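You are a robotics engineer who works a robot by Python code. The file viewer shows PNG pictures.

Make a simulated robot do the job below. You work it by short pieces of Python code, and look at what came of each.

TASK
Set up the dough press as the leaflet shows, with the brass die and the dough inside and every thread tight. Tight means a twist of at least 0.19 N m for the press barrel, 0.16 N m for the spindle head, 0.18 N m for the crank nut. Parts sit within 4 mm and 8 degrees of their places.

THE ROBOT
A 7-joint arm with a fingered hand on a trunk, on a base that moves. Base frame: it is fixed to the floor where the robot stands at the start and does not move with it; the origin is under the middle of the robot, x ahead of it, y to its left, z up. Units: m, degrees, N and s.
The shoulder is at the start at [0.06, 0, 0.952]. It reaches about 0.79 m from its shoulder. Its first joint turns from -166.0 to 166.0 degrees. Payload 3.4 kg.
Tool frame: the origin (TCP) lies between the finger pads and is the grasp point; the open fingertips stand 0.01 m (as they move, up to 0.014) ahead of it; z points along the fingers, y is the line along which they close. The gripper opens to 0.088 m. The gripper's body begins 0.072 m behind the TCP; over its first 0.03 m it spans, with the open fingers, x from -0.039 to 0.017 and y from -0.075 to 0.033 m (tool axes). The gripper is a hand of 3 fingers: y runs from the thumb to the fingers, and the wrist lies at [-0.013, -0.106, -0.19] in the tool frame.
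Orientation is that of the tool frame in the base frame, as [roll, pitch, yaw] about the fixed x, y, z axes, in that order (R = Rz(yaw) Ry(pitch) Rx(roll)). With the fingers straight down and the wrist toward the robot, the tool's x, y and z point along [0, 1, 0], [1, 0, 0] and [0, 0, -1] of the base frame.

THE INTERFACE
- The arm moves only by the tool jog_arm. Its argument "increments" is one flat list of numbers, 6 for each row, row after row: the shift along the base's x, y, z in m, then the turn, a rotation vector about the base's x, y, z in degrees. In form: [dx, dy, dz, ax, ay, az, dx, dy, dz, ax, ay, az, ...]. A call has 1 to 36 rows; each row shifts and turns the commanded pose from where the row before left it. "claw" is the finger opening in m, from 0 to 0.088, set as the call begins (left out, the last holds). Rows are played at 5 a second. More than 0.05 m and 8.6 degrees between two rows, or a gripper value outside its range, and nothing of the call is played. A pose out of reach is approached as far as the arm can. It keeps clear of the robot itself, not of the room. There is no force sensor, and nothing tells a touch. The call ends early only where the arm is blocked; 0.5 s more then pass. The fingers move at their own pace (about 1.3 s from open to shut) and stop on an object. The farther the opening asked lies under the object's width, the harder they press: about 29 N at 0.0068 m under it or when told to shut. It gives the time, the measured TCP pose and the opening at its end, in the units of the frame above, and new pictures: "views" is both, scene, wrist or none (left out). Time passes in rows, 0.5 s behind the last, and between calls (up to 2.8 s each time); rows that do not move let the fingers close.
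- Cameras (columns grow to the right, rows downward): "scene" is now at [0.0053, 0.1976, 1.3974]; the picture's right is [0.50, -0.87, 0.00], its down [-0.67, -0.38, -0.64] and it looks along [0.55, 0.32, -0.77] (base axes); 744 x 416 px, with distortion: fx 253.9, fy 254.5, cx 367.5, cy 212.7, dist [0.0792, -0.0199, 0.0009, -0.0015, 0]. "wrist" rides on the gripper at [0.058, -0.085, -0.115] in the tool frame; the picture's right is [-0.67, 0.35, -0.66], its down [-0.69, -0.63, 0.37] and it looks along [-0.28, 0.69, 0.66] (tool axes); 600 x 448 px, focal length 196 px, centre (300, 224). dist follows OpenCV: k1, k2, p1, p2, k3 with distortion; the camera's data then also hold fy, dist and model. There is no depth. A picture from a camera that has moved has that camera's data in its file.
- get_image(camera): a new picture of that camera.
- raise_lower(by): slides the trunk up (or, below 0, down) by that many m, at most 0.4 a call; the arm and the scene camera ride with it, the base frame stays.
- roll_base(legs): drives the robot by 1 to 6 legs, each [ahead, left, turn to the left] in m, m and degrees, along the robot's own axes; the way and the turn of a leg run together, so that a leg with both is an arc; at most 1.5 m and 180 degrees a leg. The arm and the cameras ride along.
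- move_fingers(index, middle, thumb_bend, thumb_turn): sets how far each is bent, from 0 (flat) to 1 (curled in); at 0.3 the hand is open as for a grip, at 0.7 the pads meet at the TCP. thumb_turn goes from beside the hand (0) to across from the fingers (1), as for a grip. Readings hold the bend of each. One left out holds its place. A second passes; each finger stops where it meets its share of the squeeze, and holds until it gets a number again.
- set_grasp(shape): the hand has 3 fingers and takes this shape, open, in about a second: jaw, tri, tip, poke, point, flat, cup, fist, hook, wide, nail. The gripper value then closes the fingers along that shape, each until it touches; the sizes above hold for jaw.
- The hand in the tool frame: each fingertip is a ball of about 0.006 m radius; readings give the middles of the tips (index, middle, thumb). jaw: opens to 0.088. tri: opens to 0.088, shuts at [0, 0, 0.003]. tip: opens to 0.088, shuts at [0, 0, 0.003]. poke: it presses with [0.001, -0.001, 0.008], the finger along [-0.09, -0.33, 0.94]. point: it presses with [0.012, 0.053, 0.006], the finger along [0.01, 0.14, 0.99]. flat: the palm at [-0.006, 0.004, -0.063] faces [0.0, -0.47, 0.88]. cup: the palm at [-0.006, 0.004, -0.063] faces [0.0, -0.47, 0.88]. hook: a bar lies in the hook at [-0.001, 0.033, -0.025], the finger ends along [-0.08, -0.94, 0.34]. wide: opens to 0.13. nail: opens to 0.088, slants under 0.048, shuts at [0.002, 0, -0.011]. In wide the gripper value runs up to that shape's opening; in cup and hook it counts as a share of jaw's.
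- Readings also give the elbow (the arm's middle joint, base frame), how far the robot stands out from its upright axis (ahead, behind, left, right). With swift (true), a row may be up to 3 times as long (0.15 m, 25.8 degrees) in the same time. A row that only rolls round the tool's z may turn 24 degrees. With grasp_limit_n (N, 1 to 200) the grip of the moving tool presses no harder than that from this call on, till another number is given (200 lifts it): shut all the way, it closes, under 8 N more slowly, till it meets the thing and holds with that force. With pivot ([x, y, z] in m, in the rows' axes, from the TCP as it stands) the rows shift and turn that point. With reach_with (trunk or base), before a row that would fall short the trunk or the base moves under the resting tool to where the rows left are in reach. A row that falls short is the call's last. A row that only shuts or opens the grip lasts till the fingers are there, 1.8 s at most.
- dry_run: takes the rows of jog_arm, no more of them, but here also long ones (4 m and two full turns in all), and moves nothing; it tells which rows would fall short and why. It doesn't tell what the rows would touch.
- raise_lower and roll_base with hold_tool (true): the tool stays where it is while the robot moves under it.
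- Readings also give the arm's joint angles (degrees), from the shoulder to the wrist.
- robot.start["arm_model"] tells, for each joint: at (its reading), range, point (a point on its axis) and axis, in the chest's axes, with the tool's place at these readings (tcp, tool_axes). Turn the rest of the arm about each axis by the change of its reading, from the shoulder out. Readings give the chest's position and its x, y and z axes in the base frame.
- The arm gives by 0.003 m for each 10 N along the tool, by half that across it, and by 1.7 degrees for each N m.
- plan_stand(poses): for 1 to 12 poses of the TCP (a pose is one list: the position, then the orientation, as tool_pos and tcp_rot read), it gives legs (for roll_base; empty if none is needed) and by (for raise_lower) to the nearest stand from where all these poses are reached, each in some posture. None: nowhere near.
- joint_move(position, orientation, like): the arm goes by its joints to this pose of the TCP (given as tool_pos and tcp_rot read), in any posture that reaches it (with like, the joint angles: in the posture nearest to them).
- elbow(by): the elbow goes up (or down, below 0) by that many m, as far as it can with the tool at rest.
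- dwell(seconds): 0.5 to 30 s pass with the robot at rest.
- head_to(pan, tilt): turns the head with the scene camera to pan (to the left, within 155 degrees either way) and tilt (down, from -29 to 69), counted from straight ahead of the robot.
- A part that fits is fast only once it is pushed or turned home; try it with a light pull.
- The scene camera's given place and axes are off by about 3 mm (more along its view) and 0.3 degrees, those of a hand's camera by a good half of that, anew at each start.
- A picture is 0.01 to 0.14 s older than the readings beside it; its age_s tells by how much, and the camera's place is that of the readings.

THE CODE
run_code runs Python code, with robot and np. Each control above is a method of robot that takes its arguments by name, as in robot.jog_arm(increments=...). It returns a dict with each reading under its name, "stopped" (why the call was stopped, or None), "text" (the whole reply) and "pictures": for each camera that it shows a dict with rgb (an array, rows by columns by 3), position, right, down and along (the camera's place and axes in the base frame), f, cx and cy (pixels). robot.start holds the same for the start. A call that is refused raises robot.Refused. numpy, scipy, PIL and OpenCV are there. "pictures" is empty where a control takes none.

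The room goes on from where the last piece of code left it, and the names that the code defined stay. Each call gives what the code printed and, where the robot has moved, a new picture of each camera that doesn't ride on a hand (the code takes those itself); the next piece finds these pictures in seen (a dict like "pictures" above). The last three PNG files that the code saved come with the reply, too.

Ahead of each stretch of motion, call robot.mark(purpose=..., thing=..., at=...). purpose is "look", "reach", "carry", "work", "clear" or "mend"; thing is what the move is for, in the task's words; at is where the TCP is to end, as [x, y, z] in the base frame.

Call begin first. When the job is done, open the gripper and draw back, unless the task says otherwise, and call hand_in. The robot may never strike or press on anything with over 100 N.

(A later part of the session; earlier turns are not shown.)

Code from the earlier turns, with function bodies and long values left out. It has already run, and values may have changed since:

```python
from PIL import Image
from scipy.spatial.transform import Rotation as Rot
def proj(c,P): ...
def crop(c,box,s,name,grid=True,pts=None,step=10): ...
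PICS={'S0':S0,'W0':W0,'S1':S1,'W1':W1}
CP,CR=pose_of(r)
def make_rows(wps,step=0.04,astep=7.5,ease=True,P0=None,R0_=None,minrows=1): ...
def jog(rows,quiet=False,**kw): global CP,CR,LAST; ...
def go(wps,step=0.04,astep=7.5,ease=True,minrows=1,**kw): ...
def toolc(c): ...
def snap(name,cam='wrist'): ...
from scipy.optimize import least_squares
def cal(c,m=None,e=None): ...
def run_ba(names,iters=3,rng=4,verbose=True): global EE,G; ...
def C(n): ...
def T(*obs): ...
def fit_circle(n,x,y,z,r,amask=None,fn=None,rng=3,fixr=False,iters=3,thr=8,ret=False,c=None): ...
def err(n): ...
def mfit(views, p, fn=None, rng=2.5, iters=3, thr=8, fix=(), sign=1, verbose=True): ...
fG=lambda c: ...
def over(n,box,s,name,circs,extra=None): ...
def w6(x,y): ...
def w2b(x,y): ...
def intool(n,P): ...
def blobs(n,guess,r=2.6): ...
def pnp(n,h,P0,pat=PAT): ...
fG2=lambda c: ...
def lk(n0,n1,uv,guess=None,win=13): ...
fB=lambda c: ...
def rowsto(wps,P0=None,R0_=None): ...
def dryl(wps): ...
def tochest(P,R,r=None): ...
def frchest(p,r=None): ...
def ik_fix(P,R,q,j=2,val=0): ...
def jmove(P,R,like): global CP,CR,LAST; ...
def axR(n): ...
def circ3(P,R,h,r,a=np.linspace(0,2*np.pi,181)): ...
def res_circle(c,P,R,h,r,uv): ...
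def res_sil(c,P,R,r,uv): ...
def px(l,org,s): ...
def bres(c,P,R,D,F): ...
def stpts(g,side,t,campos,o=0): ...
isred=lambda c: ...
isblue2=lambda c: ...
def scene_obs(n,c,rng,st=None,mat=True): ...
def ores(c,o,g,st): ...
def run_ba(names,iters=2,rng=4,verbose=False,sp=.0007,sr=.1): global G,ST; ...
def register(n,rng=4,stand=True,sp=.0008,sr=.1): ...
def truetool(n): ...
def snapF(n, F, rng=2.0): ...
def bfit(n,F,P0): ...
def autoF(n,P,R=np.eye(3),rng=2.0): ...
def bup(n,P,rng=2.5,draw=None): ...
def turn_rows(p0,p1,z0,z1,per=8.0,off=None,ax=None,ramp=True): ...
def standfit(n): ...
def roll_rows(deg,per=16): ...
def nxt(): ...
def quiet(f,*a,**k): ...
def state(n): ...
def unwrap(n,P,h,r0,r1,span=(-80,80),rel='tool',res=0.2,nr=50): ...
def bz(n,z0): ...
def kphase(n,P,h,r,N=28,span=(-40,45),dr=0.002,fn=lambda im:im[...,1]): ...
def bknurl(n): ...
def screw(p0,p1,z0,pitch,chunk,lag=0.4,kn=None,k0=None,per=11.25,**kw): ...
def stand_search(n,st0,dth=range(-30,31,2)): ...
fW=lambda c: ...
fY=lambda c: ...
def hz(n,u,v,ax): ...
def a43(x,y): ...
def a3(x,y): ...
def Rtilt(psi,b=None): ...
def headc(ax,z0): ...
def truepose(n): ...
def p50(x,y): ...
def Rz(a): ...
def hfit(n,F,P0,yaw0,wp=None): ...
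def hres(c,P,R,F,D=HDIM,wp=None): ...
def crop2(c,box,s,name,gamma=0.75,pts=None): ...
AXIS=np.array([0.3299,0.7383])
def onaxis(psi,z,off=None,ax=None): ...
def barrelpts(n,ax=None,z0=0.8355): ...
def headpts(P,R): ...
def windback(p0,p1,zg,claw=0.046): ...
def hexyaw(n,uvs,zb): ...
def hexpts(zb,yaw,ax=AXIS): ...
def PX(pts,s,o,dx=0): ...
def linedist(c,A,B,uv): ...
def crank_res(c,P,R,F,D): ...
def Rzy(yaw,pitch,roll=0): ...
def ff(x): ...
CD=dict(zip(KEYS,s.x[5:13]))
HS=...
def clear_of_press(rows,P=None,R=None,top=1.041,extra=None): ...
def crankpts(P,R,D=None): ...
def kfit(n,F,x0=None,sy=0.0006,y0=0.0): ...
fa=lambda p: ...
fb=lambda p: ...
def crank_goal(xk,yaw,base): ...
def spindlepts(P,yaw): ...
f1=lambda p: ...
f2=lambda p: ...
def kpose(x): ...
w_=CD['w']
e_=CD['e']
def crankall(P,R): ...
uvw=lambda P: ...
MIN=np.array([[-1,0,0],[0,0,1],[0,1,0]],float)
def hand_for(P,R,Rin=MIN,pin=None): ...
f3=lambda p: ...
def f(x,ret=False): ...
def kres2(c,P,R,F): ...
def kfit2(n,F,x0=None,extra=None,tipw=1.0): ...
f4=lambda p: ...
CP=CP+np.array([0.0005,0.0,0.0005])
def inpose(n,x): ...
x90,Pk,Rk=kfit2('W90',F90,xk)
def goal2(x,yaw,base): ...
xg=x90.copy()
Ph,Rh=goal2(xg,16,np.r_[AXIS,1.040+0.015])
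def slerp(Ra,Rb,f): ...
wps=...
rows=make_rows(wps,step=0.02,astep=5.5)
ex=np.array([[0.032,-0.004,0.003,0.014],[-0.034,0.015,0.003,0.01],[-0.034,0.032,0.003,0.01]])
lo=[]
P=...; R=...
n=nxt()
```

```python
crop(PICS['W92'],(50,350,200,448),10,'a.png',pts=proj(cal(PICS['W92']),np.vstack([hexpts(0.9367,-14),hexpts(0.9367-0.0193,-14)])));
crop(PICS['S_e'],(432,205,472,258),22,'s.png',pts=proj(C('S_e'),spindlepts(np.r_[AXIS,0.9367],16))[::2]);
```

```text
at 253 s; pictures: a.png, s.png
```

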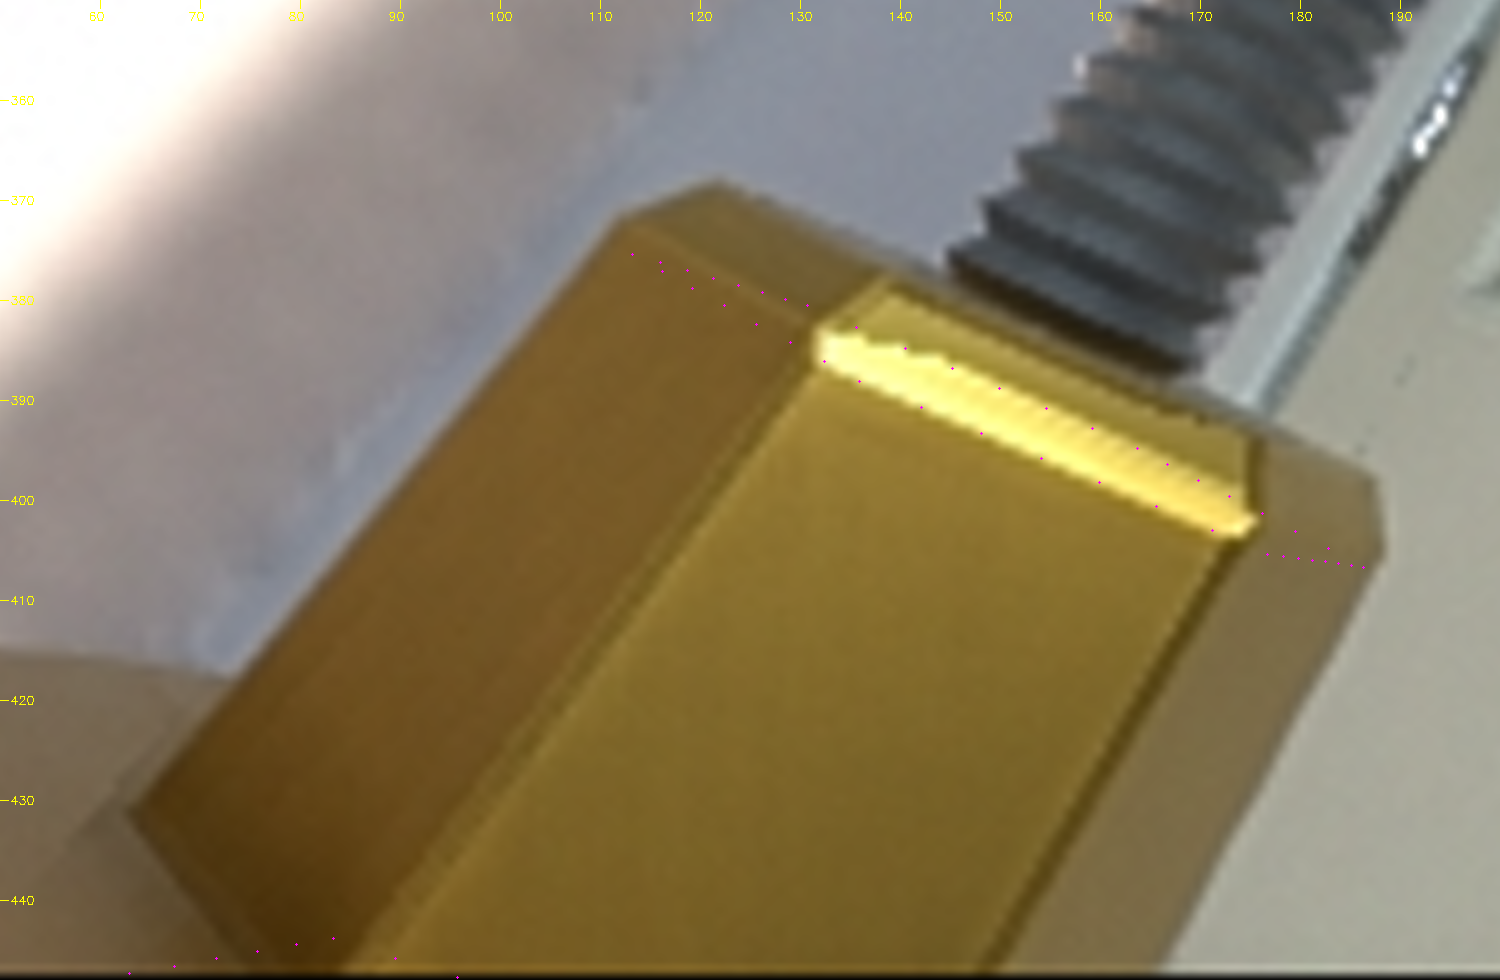

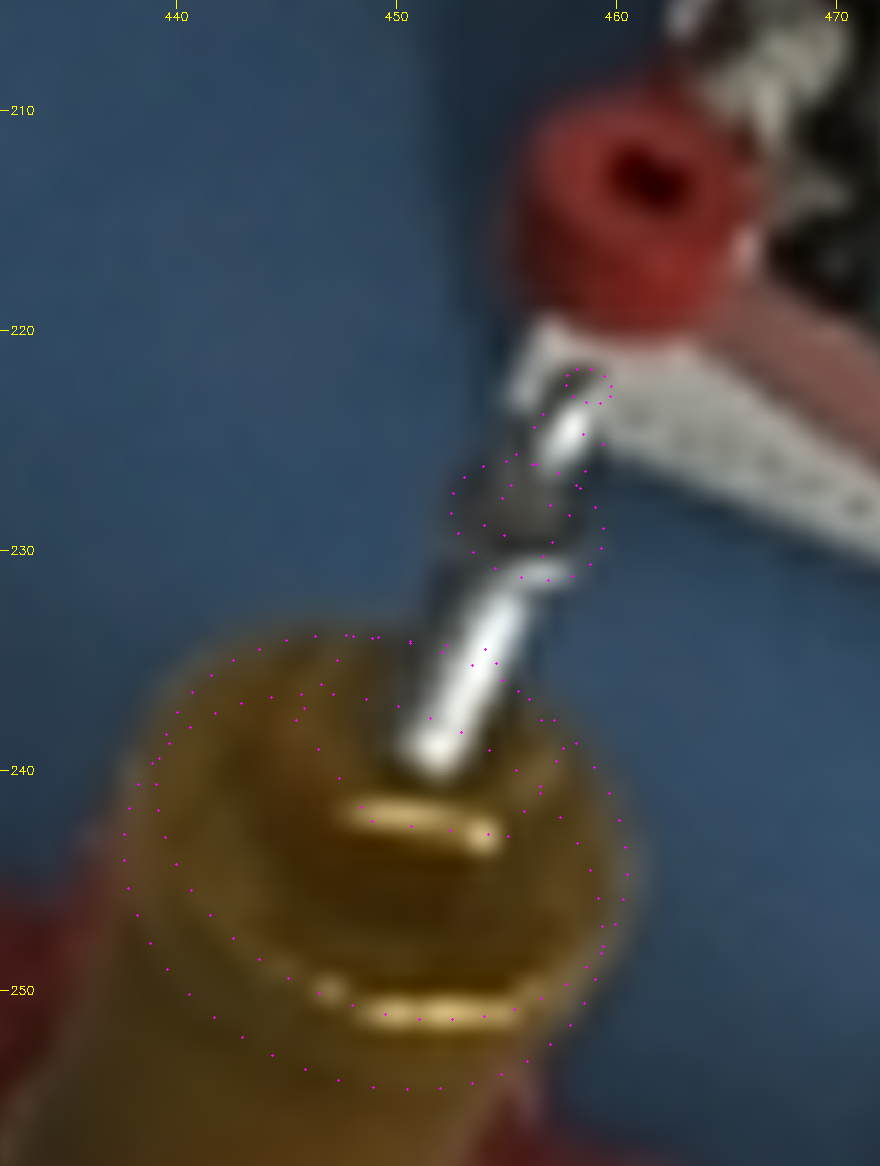

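```python
fa=lambda p:PX(p,14,(232,208));fb=lambda p:PX(p,20,(195,248));fs=lambda p:PX(p,20,(440,185));fh=lambda p:PX(p,10,(50,350))
F92=dict(bot=fa([(190,243),(120,262),(82,320),(95,390),(150,480),(230,550),(320,583),(270,265),(350,320),(440,420)]),top=fa([(340,88),(410,98),(490,145),(555,220),(590,310)]),
 hole=fa([(248,338),(375,447),(300,512),(180,402)]),e0=fa([(500,510),(700,700)]),e1=fa([(545,455),(740,650)]),e2=fa([(400,608),(580,775),(900,1060),(1080,1230)]),
 pts=[(np.array([e_,w_,0]),fa([(1122,1272)])[0],0.5),(np.array([e_,-w_,0]),fa([(1268,1230)])[0],0.5)])
x92,_,_=kfit2('W92',F92,x90)
SP92=dict(cb=fb([(103,850),(140,912),(300,835),(420,890),(540,970),(620,1060),(645,1105),(570,1135)]),ct=fb([(215,690),(280,680),(650,855),(705,940)]),
  pinL=fb([(800,195),(675,365)]),pinR=fb([(955,260),(830,455)]),ptop=fb([(897,200)]),
  hexv=[fh([(610,220),(140,795)]),fh([(815,365),(330,970)]),fh([(1235,550),(990,965)]),fh([(1385,550),(1170,965)])],hextop=fh([(890,277),(1255,425)]))
def silh(c,P,r,h0,h1,side):
    d=P[:2]-c['position'][:2];D=np.linalg.norm(d);d/=D;nn=np.array([-d[1],d[0]])*side;q=P[:2]+r*(nn*np.sqrt(1-(r/D)**2)-d*r/D)
    return np.r_[q,P[2]+h0],np.r_[q,P[2]+h1]
def sp_res(c,P,yaw,Dm,S):
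    I=np.eye(3);o=[]
    if 'cb' in S: o.append(res_circle(c,P,I,Dm['hc']-Dm['tc'],Dm['rc'],S['cb'])/.4)
    if 'ct' in S: o.append(res_circle(c,P,I,Dm['hc'],Dm['rc'],S['ct'])/.4)
    for k,sd in (('pinL',1),('pinR',-1)):
        if k in S: o.append(linedist(c,*silh(c,P,Dm['rp'],0.09,0.10,sd),S[k])/.3)
    if 'ptop' in S: o.append((proj(c,np.array([P+[0,0,Dm['hp']]]))[0]-S['ptop'][0])/.6)
    if 'hexv' in S:
        for uv in S['hexv']:
            e=[linedist(c,P+[Dm['rh']*np.cos(a),Dm['rh']*np.sin(a),0.015],P+[Dm['rh']*np.cos(a),Dm['rh']*np.sin(a),0.033],uv) for a in np.radians(yaw+30+60*np.arange(6)) if np.dot([np.cos(a),np.sin(a)],c['position'][:2]-P[:2])>-0.04]
            o.append(min(e,key=lambda z:np.abs(z).sum())/.8)
    return np.concatenate(o)
def joint(x,ret=False):
    Pc=x[:3];Rc=Rz(16)@Rot.from_rotvec(np.radians(x[3:6])).as_matrix();Ps=x[6:9];yaw=x[9];dw=x[10:13];ds=x[13:16]
    Dm=dict(hc=x[16],tc=x[17],rc=x[18],rp=x[19],hp=x[20],rh=x[21])
    cw=cal(PICS['W92']);cs=C('S_e');t,Rt_=toolc(PICS['W92'])
    q=(t+PICS['W92']['tips']@Rt_.T-(Pc+dw))@Rc
    o=[kres2(cw,Pc+dw,Rc,F92),sp_res(cw,Ps+dw,yaw,Dm,SP92),[((0.64*q[0,2]+0.36*q[1,2]+q[2,2])/2-0.0032)/0.001]]
    M=np.array([Pc+Rc@[0,0,CD['h']],Pc+Rc@[CD['L'],0,CD['H']],Ps+[0,0,Dm['hp']],Ps+[0,0,Dm['hc']]])
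    o.append(((proj(cs,M+ds)-fs([(430,562),(725,82),(372,750),(312,868)]))/np.array([.2,.6,.4,.4])[:,None]).ravel())
    o+=[dw/0.0012,ds/0.001,(Ps-np.r_[AXIS,0.9375])/[.0006,.0006,.0015],(x[16:22]-[0.078,0.004,0.0085,0.003,0.1035,0.0162])/[.001,.001,.0002,.0002,.001,.0003]]
    return np.concatenate(o)
Pk,Rk=inpose('W92',x92)
x0=np.r_[Pk,np.degrees(Rot.from_matrix(Rz(-16)@Rk).as_rotvec()),AXIS,0.9375,-14,np.zeros(6),0.078,0.004,0.0085,0.003,0.1035,0.0162]
s=least_squares(joint,x0,x_scale=[1e-3]*3+[1]*3+[1e-3]*3+[1]+[1e-3]*12,loss='soft_l1');X=s.x;cov=np.linalg.inv(s.jac.T@s.jac)
print('crank',X[:3],X[3:6].round(2),'spindle',X[6:9],X[9].round(1),'dw',(X[10:13]*1e3).round(1),'ds',(X[13:16]*1e3).round(1),'dims',(X[16:]*1e3).round(2),'rms',s.fun.std())
Jd=np.zeros((3,22));Jd[:,:3]=Rz(-16);Jd[:,6:9]=-Rz(-16);Jd[2,20]=-1
print('hole - pin top (along arm, across, up) mm',((Jd@X)*1e3).round(2),'sd',(np.sqrt(np.diag(Jd@cov@Jd.T))*1e3).round(2),'rot sd',np.sqrt(np.diag(cov))[3:6].round(2))
print(s.fun.round(1))
```

```text
W92 hub base in tool [33.2 -6.5  4. ] rotvec [ 0.25 -3.48  2.25] sd [0.2  0.64 0.93 0.91 0.78 0.55] rms 1.23 
 tips in crank frame mm [[28.0, 1.2, 9.9], [42.0, 1.8, 10.1], [32.5, 0.7, -2.2]]
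crank [0.3288 0.7411 1.0601] [ 1.07  4.86 -0.45] spindle [0.3297 0.7383 0.9375] -19.4 dw [-0.3 -0.7  0.1] ds [-0.3  0.5 -0.1] dims [ 78.64   3.88   8.15   2.73 102.88  16.44] rms 0.9363269376529254
hole - pin top (along arm, across, up) mm [-0.17  2.95 19.72] sd [0.19 0.68 0.56] rot sd [0.88 0.46 0.63]
[ 0.1 -0.8 -0.2 -0.2  0.8  1.6  0.3 -0.5 -2.1 -2.3  0.9  2.1  1.7  0.2 -1.   0.9  0.7 -1.   0.  -0.3 -1.9  0.9 -0.2 -2.4 -1.1 -0.3  2.1 -2.6 -1.4 -1.2  0.4
  0.1 -1.   0.6 -0.4 -0.1 -0.7 -0.1 -0.2 -0.4 -1.   0.4 -0.7  0.2  0.2  0.5 -0.8  0.9 -0.1 -0.2 -0.  -0.  -0.3 -0.5  0.1  2.6 -1.1  0.2 -0.2 -0.3  0.6  0.6
 -0.1  0.2  1.1  0.1 -0.3 -0.1  0.6 -0.3 -0.2 -0.6  0.1 -0.3  0.5 -0.1 -0.3 -0.   0.   0.6 -0.1 -1.8 -1.3 -0.6  0.8]
at 253 s; pictures: none, as the robot has not moved
```

```python
def correct(Pc,Rc,Pt,Rt,t_meas):
    # rigid move that takes crank pose (Pc,Rc) to (Pt,Rt); t_meas = TCP in the same frame
    dR=Rt@Rc.T;tn=Pt+dR@(t_meas-Pc);return CP+(tn-t_meas),dR@CR
Pc=X[:3];Rc=Rz(16)@Rot.from_rotvec(np.radians(X[3:6])).as_matrix();PS=X[6:9].copy();PINTOP=PS+[0,0,X[20]]
tm=toolc(PICS['W92'])[0]-X[10:13]
YAWK=14.5
P1,R1=correct(Pc,Rc,PINTOP+[0,0,0.004],Rz(YAWK),tm);print(P1-CP)
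robot.mark(purpose="carry",thing="crank",at=[float(P1[0]),float(P1[1]),float(P1[2]-0.028)])
go([(P1+[0,0,0.005],R1),(P1,R1)],step=0.005,astep=2.5)
n=nxt();snap(n);EE[n]=np.zeros(6)
crop(PICS[n],(205,208,330,302),12,'a.png')
snap('S_f','scene');register('S_f');crop(PICS['S_f'],(440,190,490,245),20,'s.png');print(n)
```

```text
[ 0.0006 -0.0034 -0.0129]
t 254.4 pos [0.3624 0.7434 1.051 ] psi -145.3 rot [89.2, 2.7, -161.8] w 0.0001 stop None 
   err mm [-0.4  1.8  0.5] rot err [ 0.19 -0.32  0.21] q [51.9, 105.1, 76.4, 88.7, 36.4, 67.2, -133.4] 
   tips [[0.0065, 0.0017, 0.0025], [-0.0092, 0.0019, 0.0032], [0.0003, -0.0103, 0.0037]] bend [0.7, 0.71, 0.68, 1.0]
W93 rest pose [0.3627 0.744  1.0514] psi -146.74 err mm [-0.1  2.4  0.9] rot err [-0.01 -0.11 -0.13]
reg S_f [0.55 0.29 0.65] [-0.01 -0.01 -0.03] [(0, 40, 0.04, 0.09), (5, 15, -0.11, 0.23), (1, 13, -0.04, 0.08), (6, 35, -0.01, 0.12), (7, 35, -0.12, 0.16), (3, 26, -0.06, 0.15), (8, 35, -0.02, 0.24)]
W93
at 254 s; pictures: scene, a.png, s.png
```

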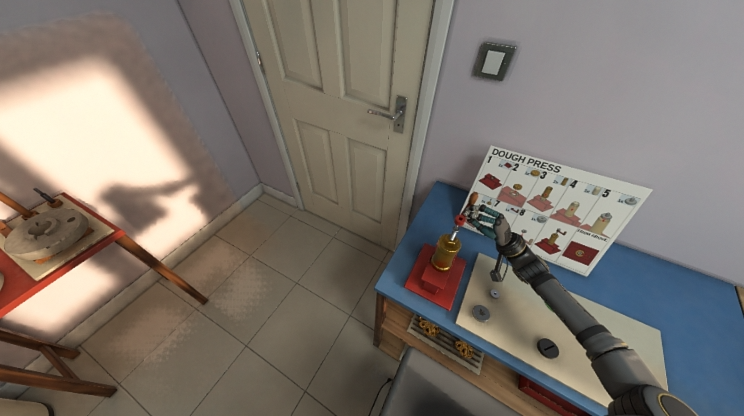

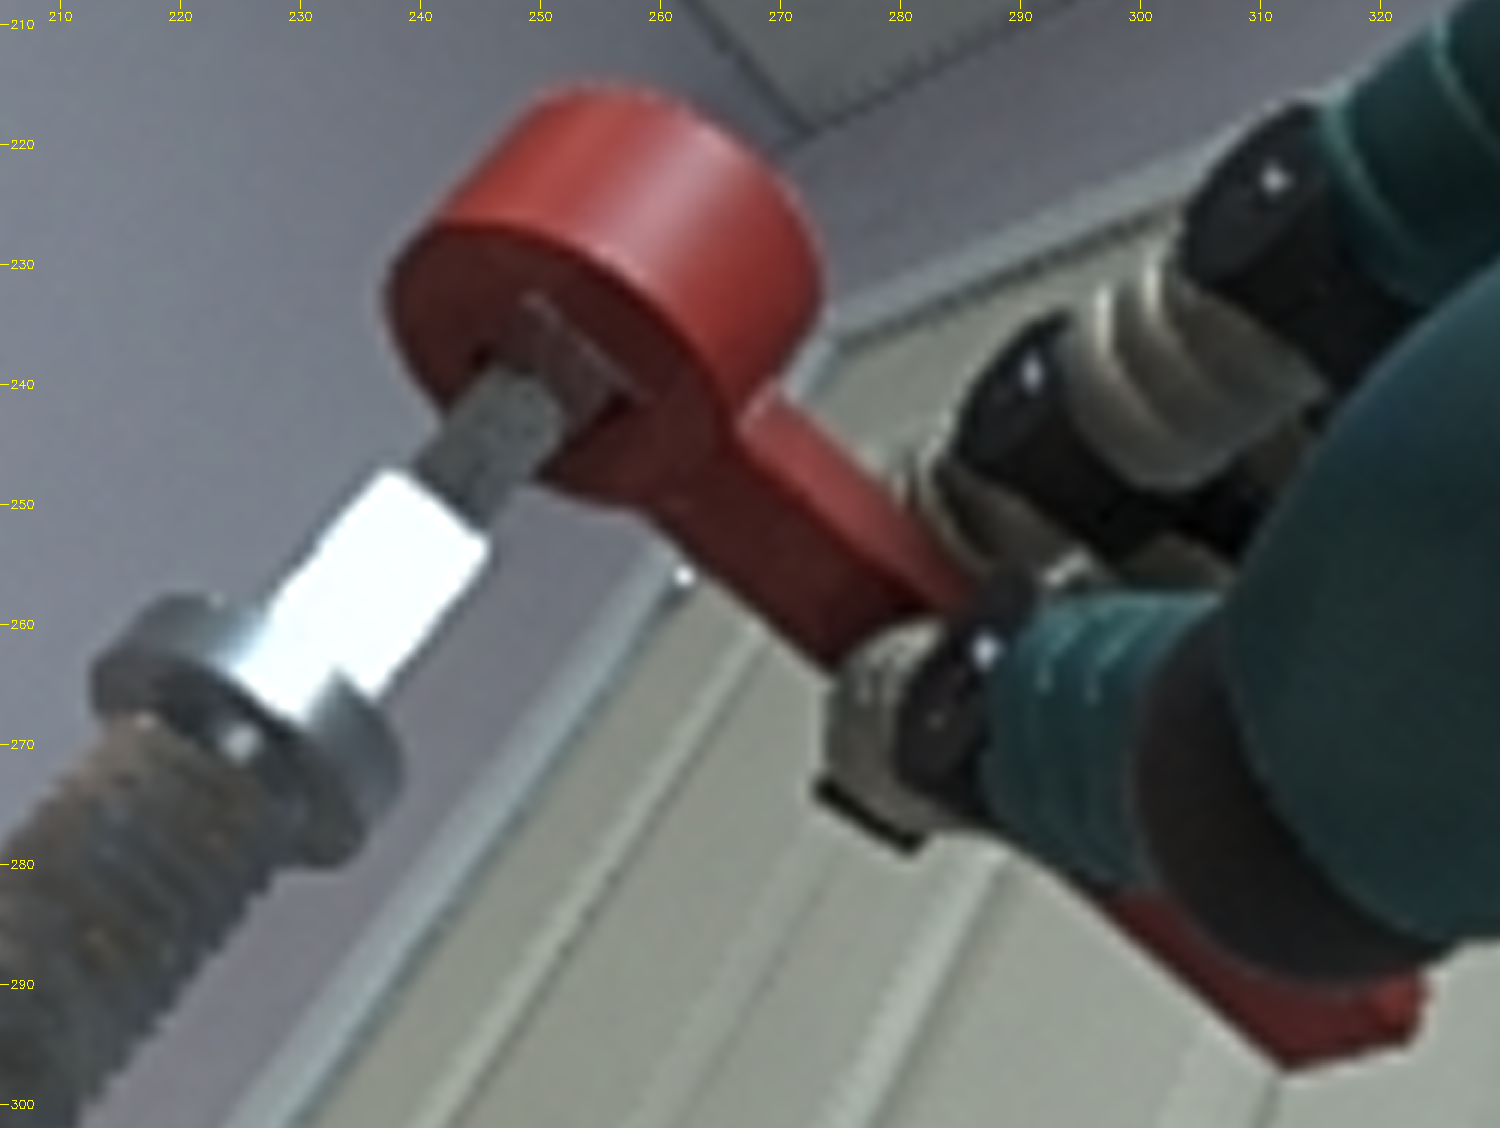

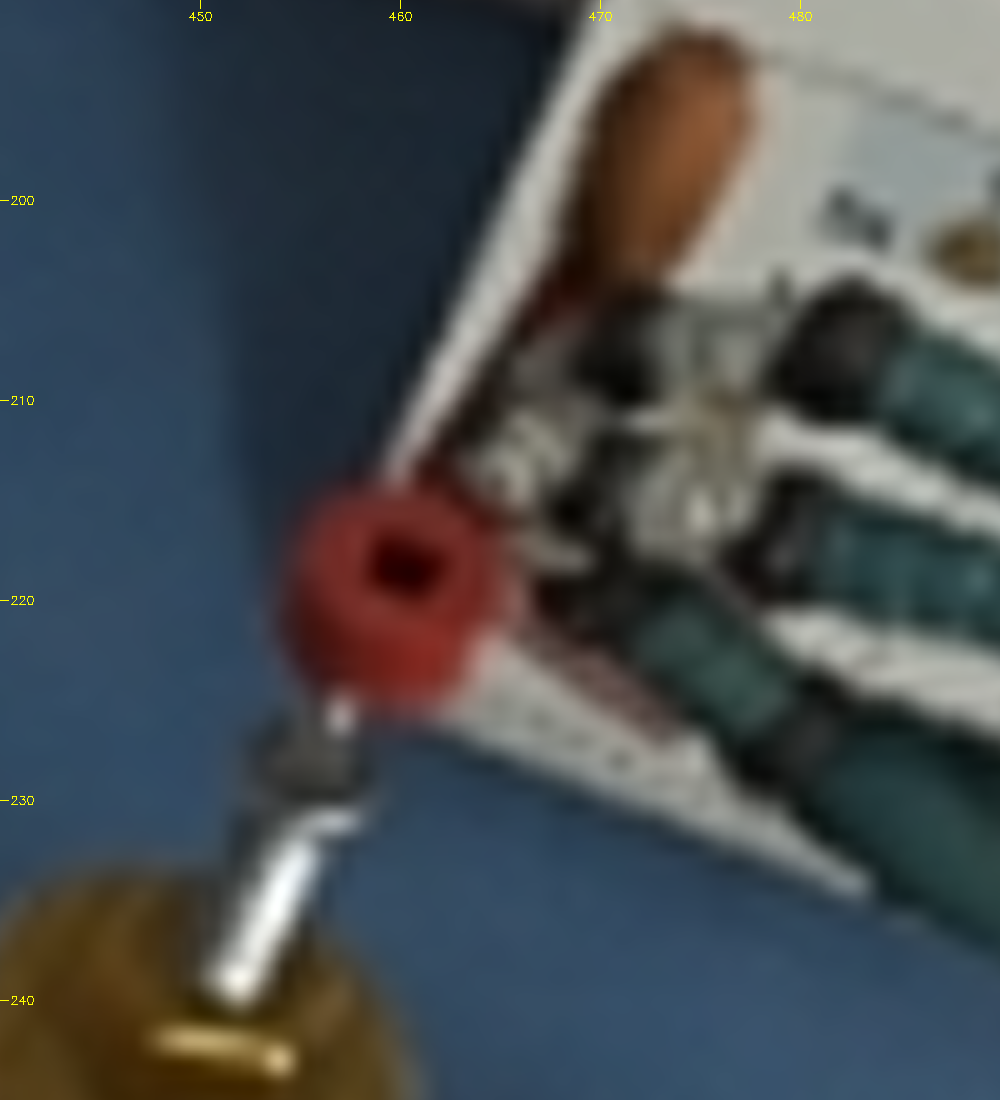

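```python
fa=lambda p:PX(p,12,(205,208));fs=lambda p:PX(p,20,(440,190))
F93=dict(bot=fa([(480,222),(420,238),(385,290),(395,350),(430,405),(545,487),(600,505),(560,242),(630,290),(700,370)]),top=fa([(600,83),(660,92),(730,130),(790,195),(823,280)]),
 hole=fa([(528,298),(635,398),(465,358)]),e0=fa([(745,440),(915,600)]),e1=fa([(790,405),(950,555)]),e2=fa([(660,525),(820,665),(1100,910),(1250,1040)]),
 pts=[(np.array([e_,w_,0]),fa([(1288,1073)])[0],0.5),(np.array([e_,-w_,0]),fa([(1412,1040)])[0],0.5)])
SP93=dict(cb=fa([(90,680),(120,712),(200,665),(260,700),(330,770),(365,830),(320,868)]),ct=fa([(165,600),(200,595),(380,710),(403,760)]),pinL=fa([(470,380),(415,455)]),pinR=fa([(560,430),(490,530)]),ptop=fa([(527,394)]))
x93,_,_=kfit2('W93',F93,x92)
DM=dict(hc=X[16],tc=X[17],rc=X[18],rp=X[19],hp=X[20],rh=X[21])
def jfit(wn,F,S,sn,suv,xin):
    cw=cal(PICS[wn]);cs=C(sn);t,Rt_=toolc(PICS[wn])
    def f(x):
        Pc=x[:3];Rc=Rz(YAWK)@Rot.from_rotvec(np.radians(x[3:6])).as_matrix();dw=x[6:9];ds=x[9:12]
        q=(t+PICS[wn]['tips']@Rt_.T-(Pc+dw))@Rc
        o=[kres2(cw,Pc+dw,Rc,F),sp_res(cw,PS+dw,-15,DM,S),[((0.64*q[0,2]+0.36*q[1,2]+q[2,2])/2-0.0032)/0.001]]
        M=np.array([Pc+Rc@[0,0,CD['h']],Pc+Rc@[CD['L'],0,CD['H']]])
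        o.append(((proj(cs,M+ds)-suv)/np.array([.2,.6])[:,None]).ravel())
        o+=[(dw-X[10:13])/0.0008,(ds-X[13:16])/0.0004]
        return np.concatenate(o)
    Pk,Rk=inpose(wn,xin)
    s=least_squares(f,np.r_[Pk,np.degrees(Rot.from_matrix(Rz(-YAWK)@Rk).as_rotvec()),np.zeros(6)],x_scale=[1e-3]*3+[1]*3+[1e-3]*6,loss='soft_l1');cov=np.linalg.inv(s.jac.T@s.jac);x=s.x
    print('hole - pin top (along, across, up) mm',(Rz(-YAWK)@(x[:3]-PINTOP)*1e3).round(2),'sd',(np.sqrt(np.diag(cov))[:3]*1e3).round(2),'rot',x[3:6].round(2),'dw',(x[6:9]*1e3).round(1),'ds',(x[9:]*1e3).round(1),'rms',s.fun.std().round(2))
    return x
Y=jfit('W93',F93,SP93,'S_f',fs([(403,567),(705,70)]),x93)
# scene only: sideways offset of the hole from the spindle's axis line
for sn,uv in (('S_e',PX([(430,562)],20,(440,185))[0]),('S_f',fs([(403,567)])[0])):
    print(sn,linedist(C(sn),PS+X[13:16]+[0,0,0.05],PS+X[13:16]+[0,0,0.13],uv[None]))
```

```text
W93 hub base in tool [33.2 -7.2  4.2] rotvec [ 0.04 -3.28  0.73] sd [0.22 0.63 0.89 0.72 0.73 0.52] rms 1.13 
 tips in crank frame mm [[26.6, -0.2, 9.2], [42.3, 1.4, 9.6], [32.9, 1.4, -2.7]]
hole - pin top (along, across, up) mm [0.05 0.3  2.78] sd [0.21 0.49 0.34] rot [ 0.56 -1.73  0.19] dw [ 0.4 -0.6 -0.3] ds [-0.3  0.6 -0.1] rms 1.2
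S_e [-1.1469]
S_f [-0.1497]
at 254 s; pictures: none, as the robot has not moved
```

```python
Pc=Y[:3];Rc=Rz(YAWK)@Rot.from_rotvec(np.radians(Y[3:6]*[0.6,0.8,1])).as_matrix()
tm=toolc(PICS['W93'])[0]-Y[6:9]
P1,R1=correct(Pc,Rc,PINTOP+[0,0,0.001],Rz(YAWK),tm);print(P1-CP)
robot.mark(purpose="carry",thing="crank",at=[float(P1[0]),float(P1[1]),float(P1[2]-0.026)])
rows=rowsto([(P1,R1)]+[(P1-[0,0,d],R1) for d in (0.002,0.005,0.008,0.011,0.0135,0.016)])
jog(rows)
n=nxt();snap(n);EE[n]=np.zeros(6)
crop(PICS[n],(205,208,330,302),12,'a.png',pts=proj(cal(PICS[n]),crankall(*inpose(n,x93)))[::2]);print(n)
```

```text
[ 0.0002 -0.0003 -0.0026]
t 256.7 pos [0.3618 0.7413 1.0329] psi -146.0 rot [89.8, 0.7, -161.9] w 0.0001 stop None 
   err mm [-1.2  0.1  1. ] rot err [-0.33  0.15  0.29] q [51.2, 104.1, 72.6, 87.5, 39.1, 69.2, -135.0] 
   tips [[0.0047, 0.0022, 0.0034], [-0.0099, 0.0018, 0.0023], [0.0003, -0.0103, 0.0037]] bend [0.7, 0.71, 0.68, 1.0]
W94 rest pose [0.3632 0.7432 1.0321] psi -156.90 err mm [0.1 2.  0.1] rot err [-0.41 -0.    0.07]
W94
at 257 s; pictures: scene, a.png
```

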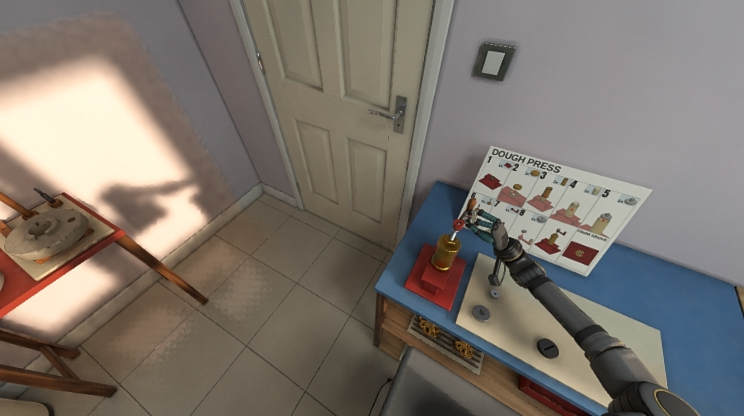

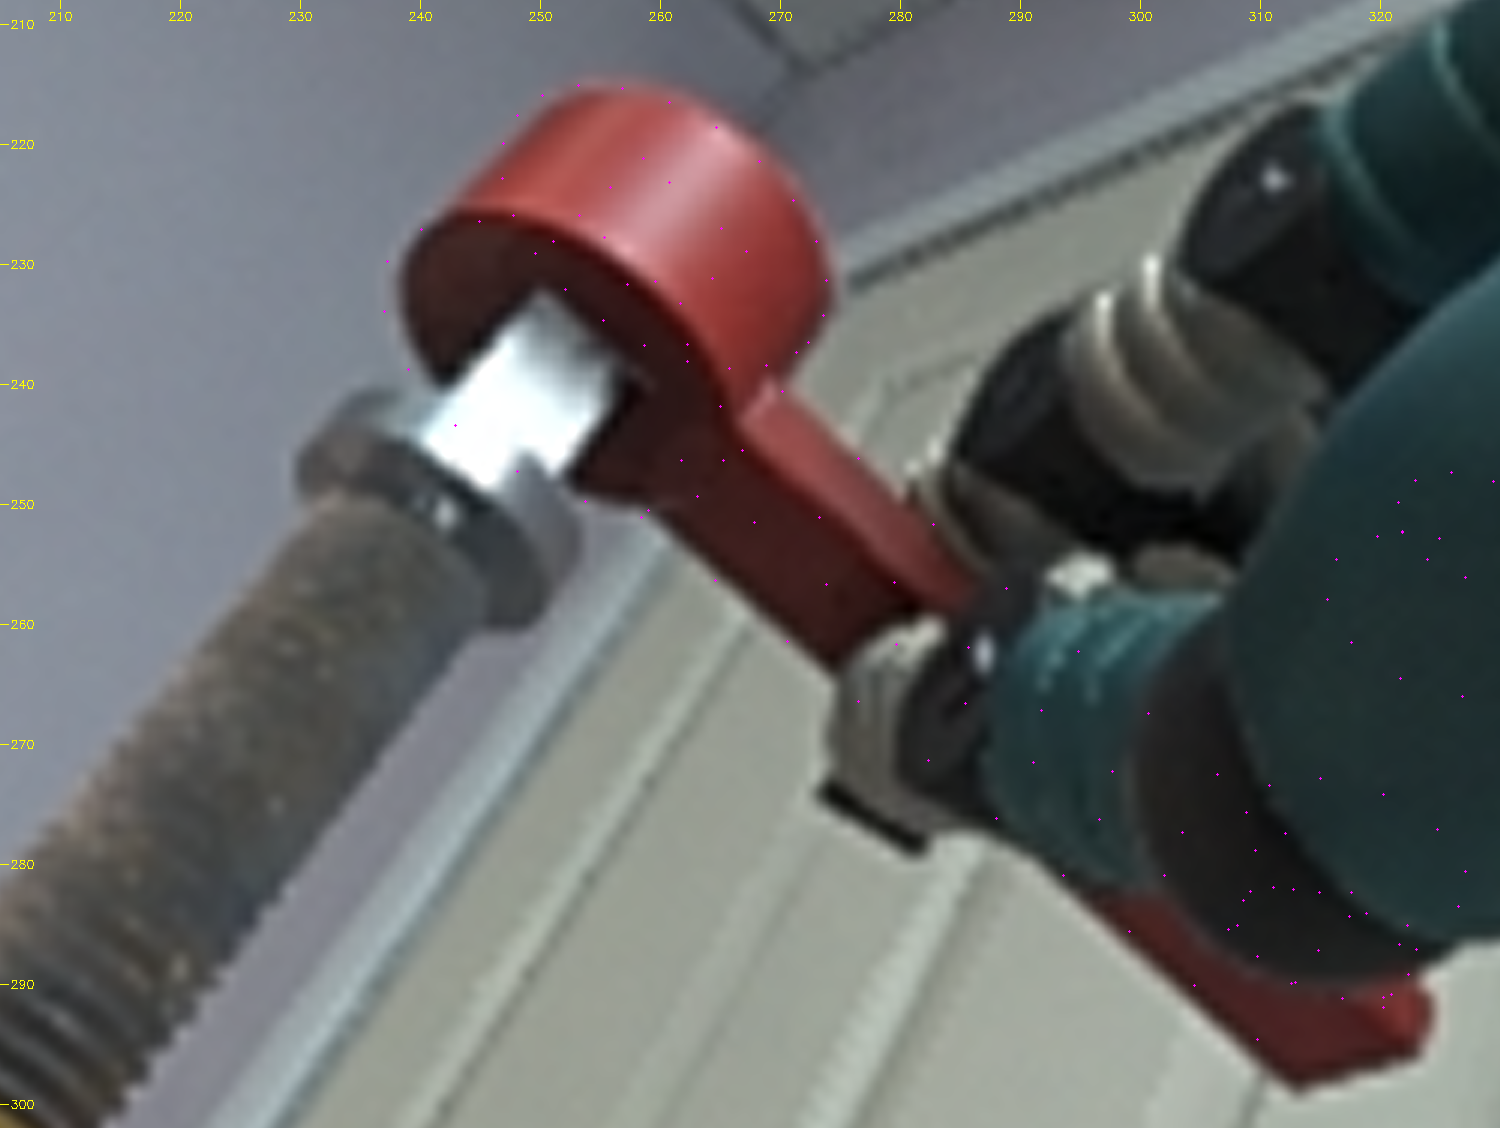

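```python
robot.mark(purpose="work",thing="crank",at=[float(CP[0]),float(CP[1]),float(CP[2]-0.011)])
jog([[0,0,-d,0,0,0] for d in (0.002,0.003,0.003,0.002,0.001)])
n=nxt();snap(n);EE[n]=np.zeros(6)
crop(PICS[n],(205,208,330,302),12,'a.png',pts=proj(cal(PICS[n]),crankall(*inpose(n,x93)))[::2]);print(n)
snap('S_g','scene');register('S_g');crop(PICS['S_g'],(436,195,490,255),18,'s.png',pts=proj(C('S_g'),crankall(PS+X[13:16]+[0,0,DM['hc']],Rz(YAWK)))[::2]);
```

```text
t 258.0 pos [0.3631 0.7414 1.0229] psi -143.6 rot [89.7, 0.9, -162.0] w 0.0001 stop None 
   err mm [0.1 0.2 2. ] rot err [-0.17 -0.01  0.19] q [50.6, 105.1, 71.9, 86.0, 38.4, 70.4, -135.3] 
   tips [[0.0059, 0.0033, 0.0042], [-0.0088, 0.0017, 0.0031], [0.0011, -0.0089, 0.0035]] bend [0.69, 0.71, 0.68, 1.0]
W95 rest pose [0.3625 0.7416 1.0231] psi -144.61 err mm [-0.5  0.4  2.1] rot err [-0.19 -0.01  0.13]
W95
reg S_g [0.55 0.27 0.7 ] [-0.01 -0.02 -0.03] [(0, 43, 0.03, 0.08), (5, 15, -0.1, 0.21), (1, 10, -0.05, 0.09), (6, 35, -0.01, 0.13), (7, 35, -0.13, 0.13), (3, 26, -0.05, 0.14), (8, 35, -0.03, 0.25)]
at 258 s; pictures: scene, a.png, s.png
```

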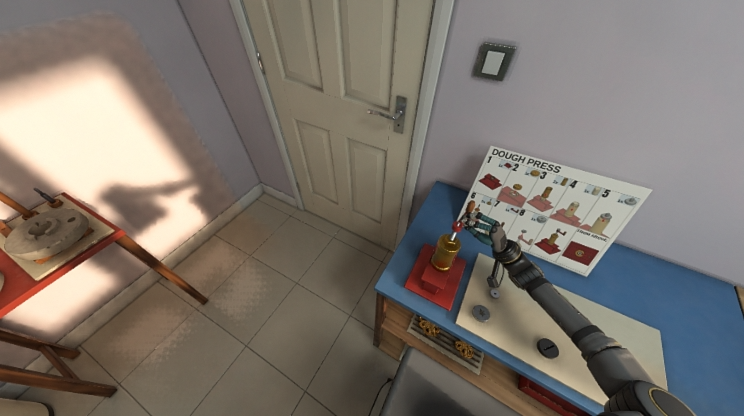

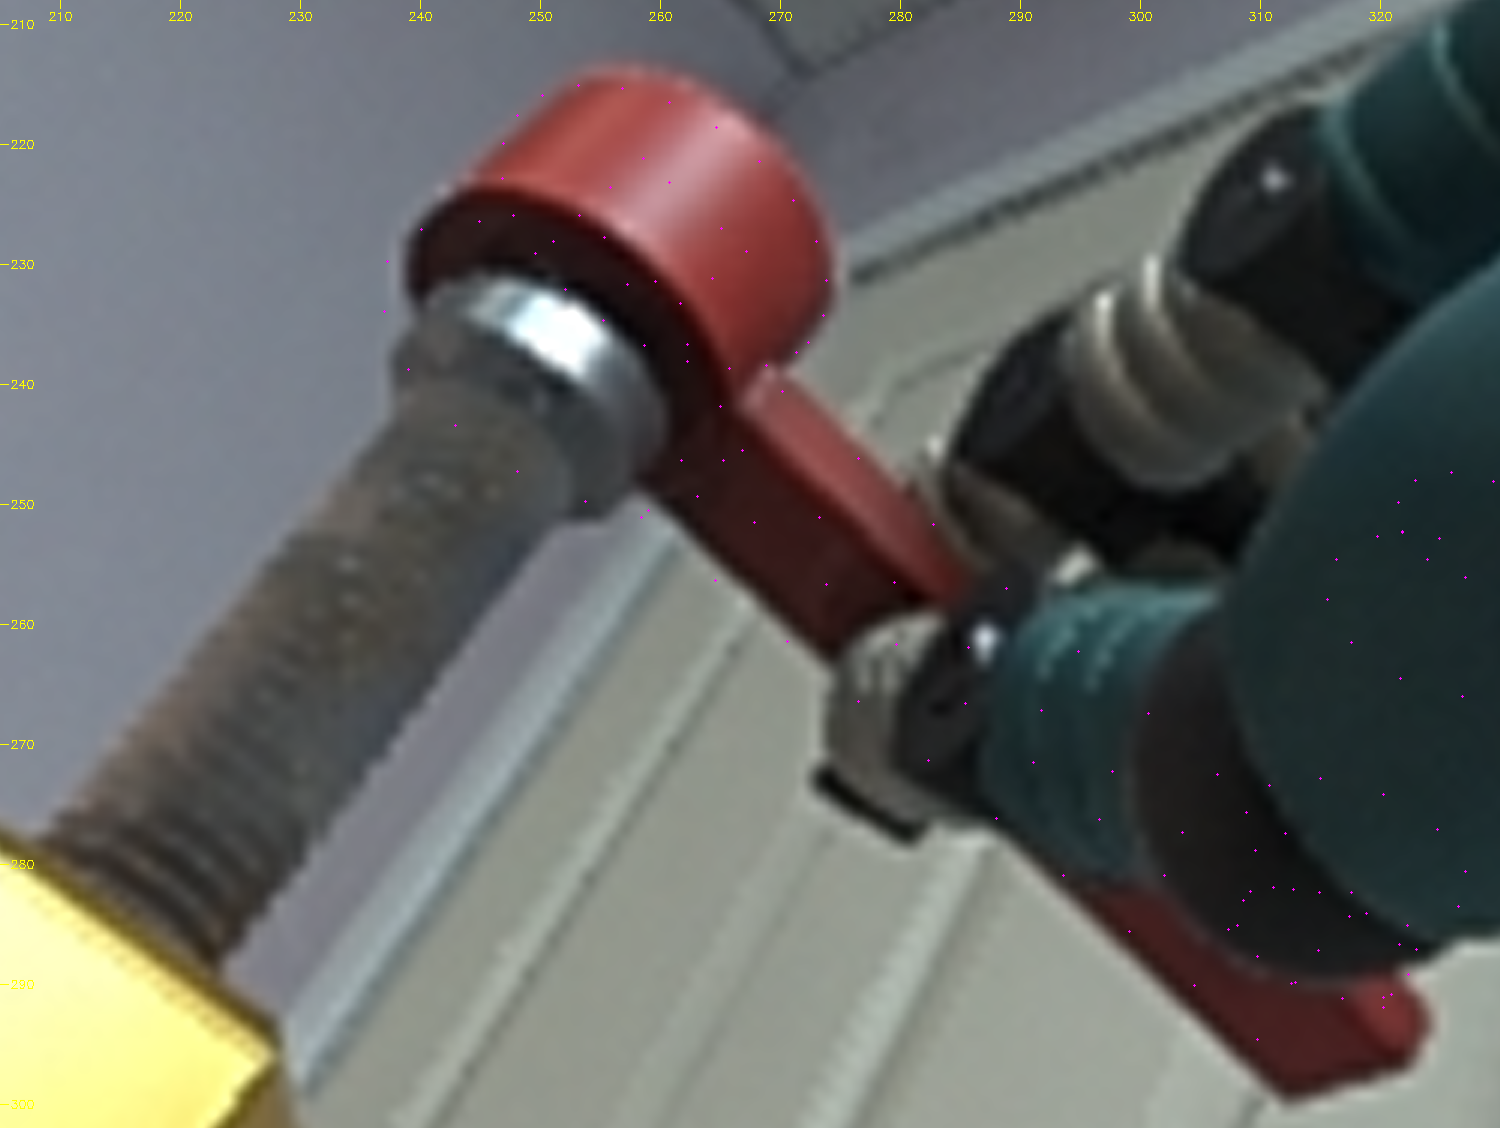

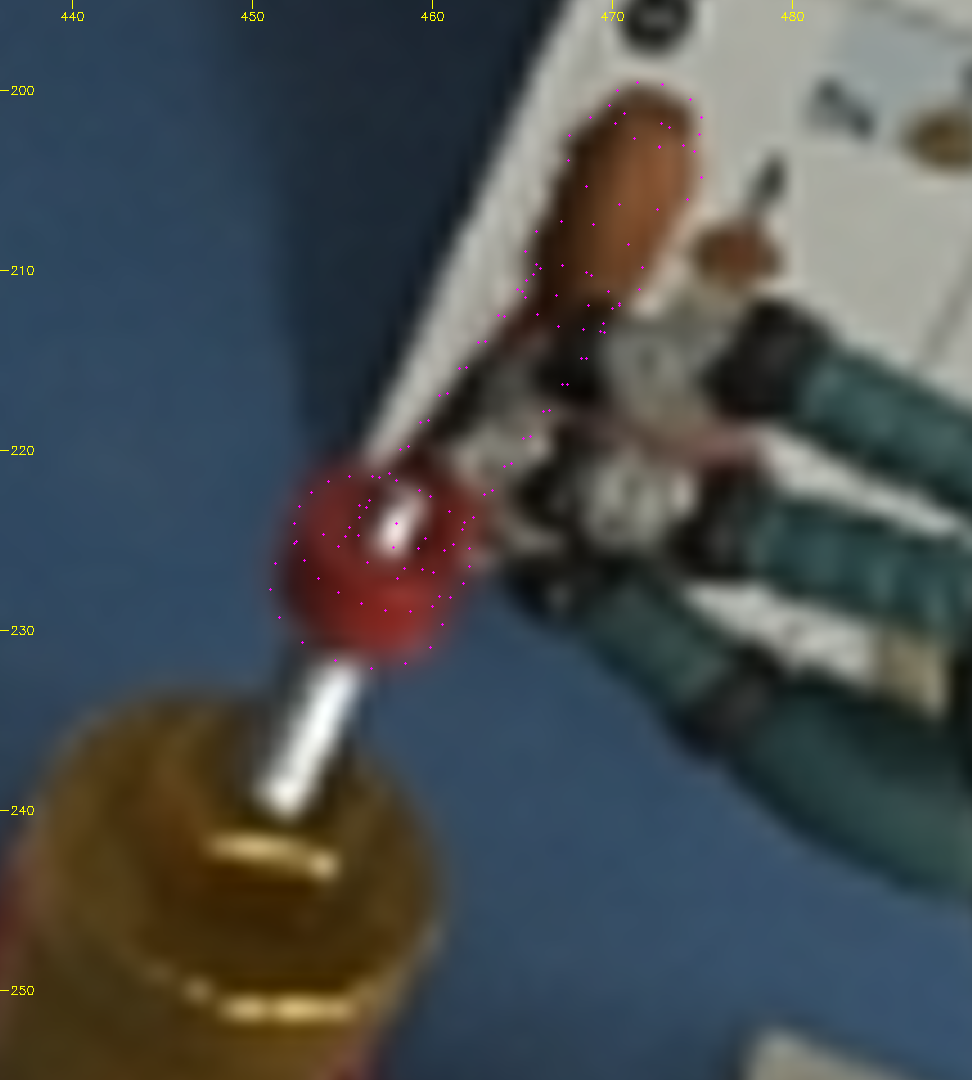

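```python
n='W95'
crop(PICS[n],(232,208,280,258),22,'a.png',pts=proj(cal(PICS[n]),np.vstack([circ3(PS+[0.0004,-0.0006,-0.0003],np.eye(3),h,r)[::3] for h,r in ((DM['hc'],DM['rc']),(DM['hc']-DM['tc'],DM['rc']),(DM['hc'],CD['r']))])))
g=(np.clip(PICS[n]['rgb']/255.,0,1)**0.5*255).astype(np.uint8);crop(dict(rgb=g),(232,208,280,258),22,'b.png');
```

```text
at 258 s; pictures: a.png, b.png
```

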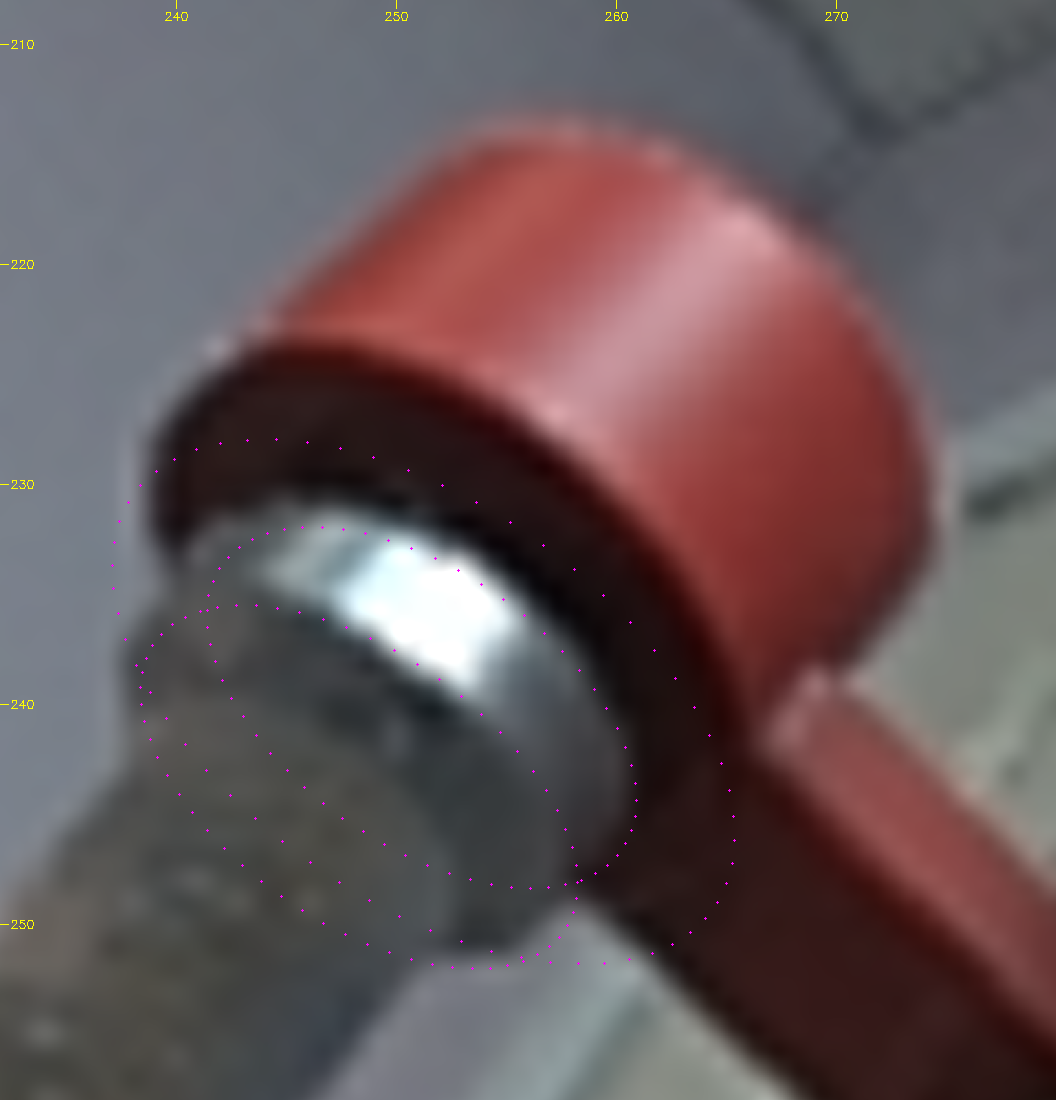

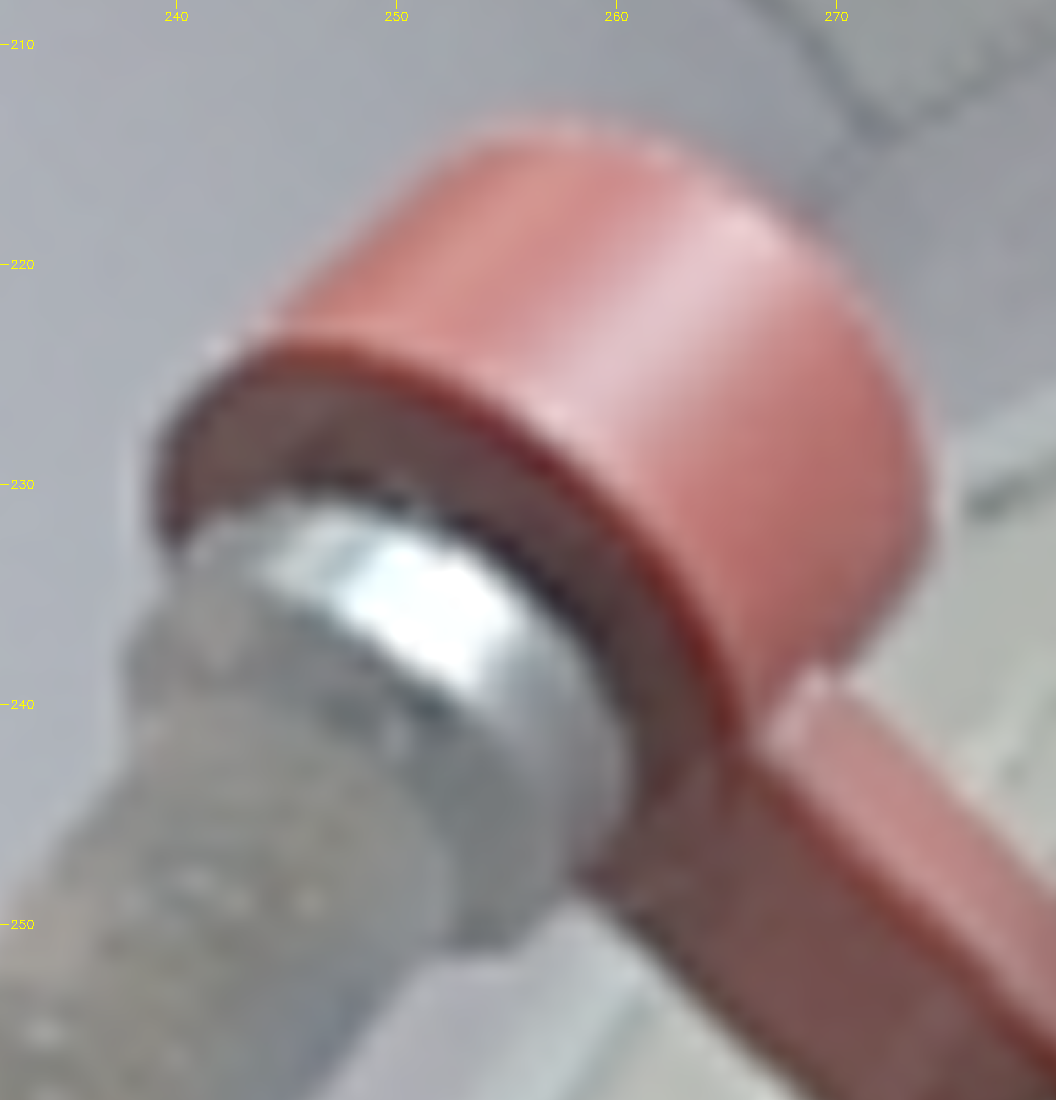

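```python
fb=lambda p:PX(p,22,(232,208));fa=lambda p:PX(p,12,(205,208))
F95=dict(bot=fb([(300,342),(215,360),(150,440),(160,530),(450,385),(560,450),(680,590)]),top=fb([(560,122),(680,150),(800,235),(890,345),(935,480)]),
 e0=fa([(750,425),(915,598)]),e1=fa([(800,385),(950,545)]),e2=fa([(655,500),(820,655),(1095,905),(1250,1068)]),pts=[(np.array([e_,w_,0]),fa([(1287,1105)])[0],0.5),(np.array([e_,-w_,0]),fa([(1410,1066)])[0],0.5)])
SP95=dict(cb=fb([(122,660),(320,615),(420,665),(500,740),(565,860),(520,945),(470,955)]),ct=fb([(230,515),(320,497),(420,525),(520,590),(600,680),(635,780)]))
def seatfit(wn,F,S):
    cw=cal(PICS[wn])
    def f(x):
        dw=x[6:9];Pc=PS+dw+[x[0],x[1],DM['hc']+x[2]];Rc=Rz(YAWK)@Rot.from_rotvec(np.radians(x[3:6])).as_matrix()
        return np.concatenate([kres2(cw,Pc,Rc,F),sp_res(cw,PS+dw,-15,DM,S),x[:2]/0.0003,(dw-X[10:13])/0.0009])
    s=least_squares(f,np.zeros(9),x_scale=[1e-3]*3+[1]*3+[1e-3]*3,loss='soft_l1');cov=np.linalg.inv(s.jac.T@s.jac);x=s.x
    print(wn,'off, gap mm',(x[:3]*1e3).round(2),'rot',x[3:6].round(2),'sd',(np.sqrt(np.diag(cov))[:6]*[1e3,1e3,1e3,1,1,1]).round(2),'dw',(x[6:]*1e3).round(1),'rms',s.fun.std().round(2));return x
Zs=seatfit('W95',F95,SP95)
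```

```text
W95 off, gap mm [-0.39 -0.04  2.88] rot [ 1.25  4.85 -2.44] sd [0.23 0.3  0.31 0.86 0.56 0.75] dw [-0.3 -1.5 -0.5] rms 0.94
at 258 s; pictures: none, as the robot has not moved
```

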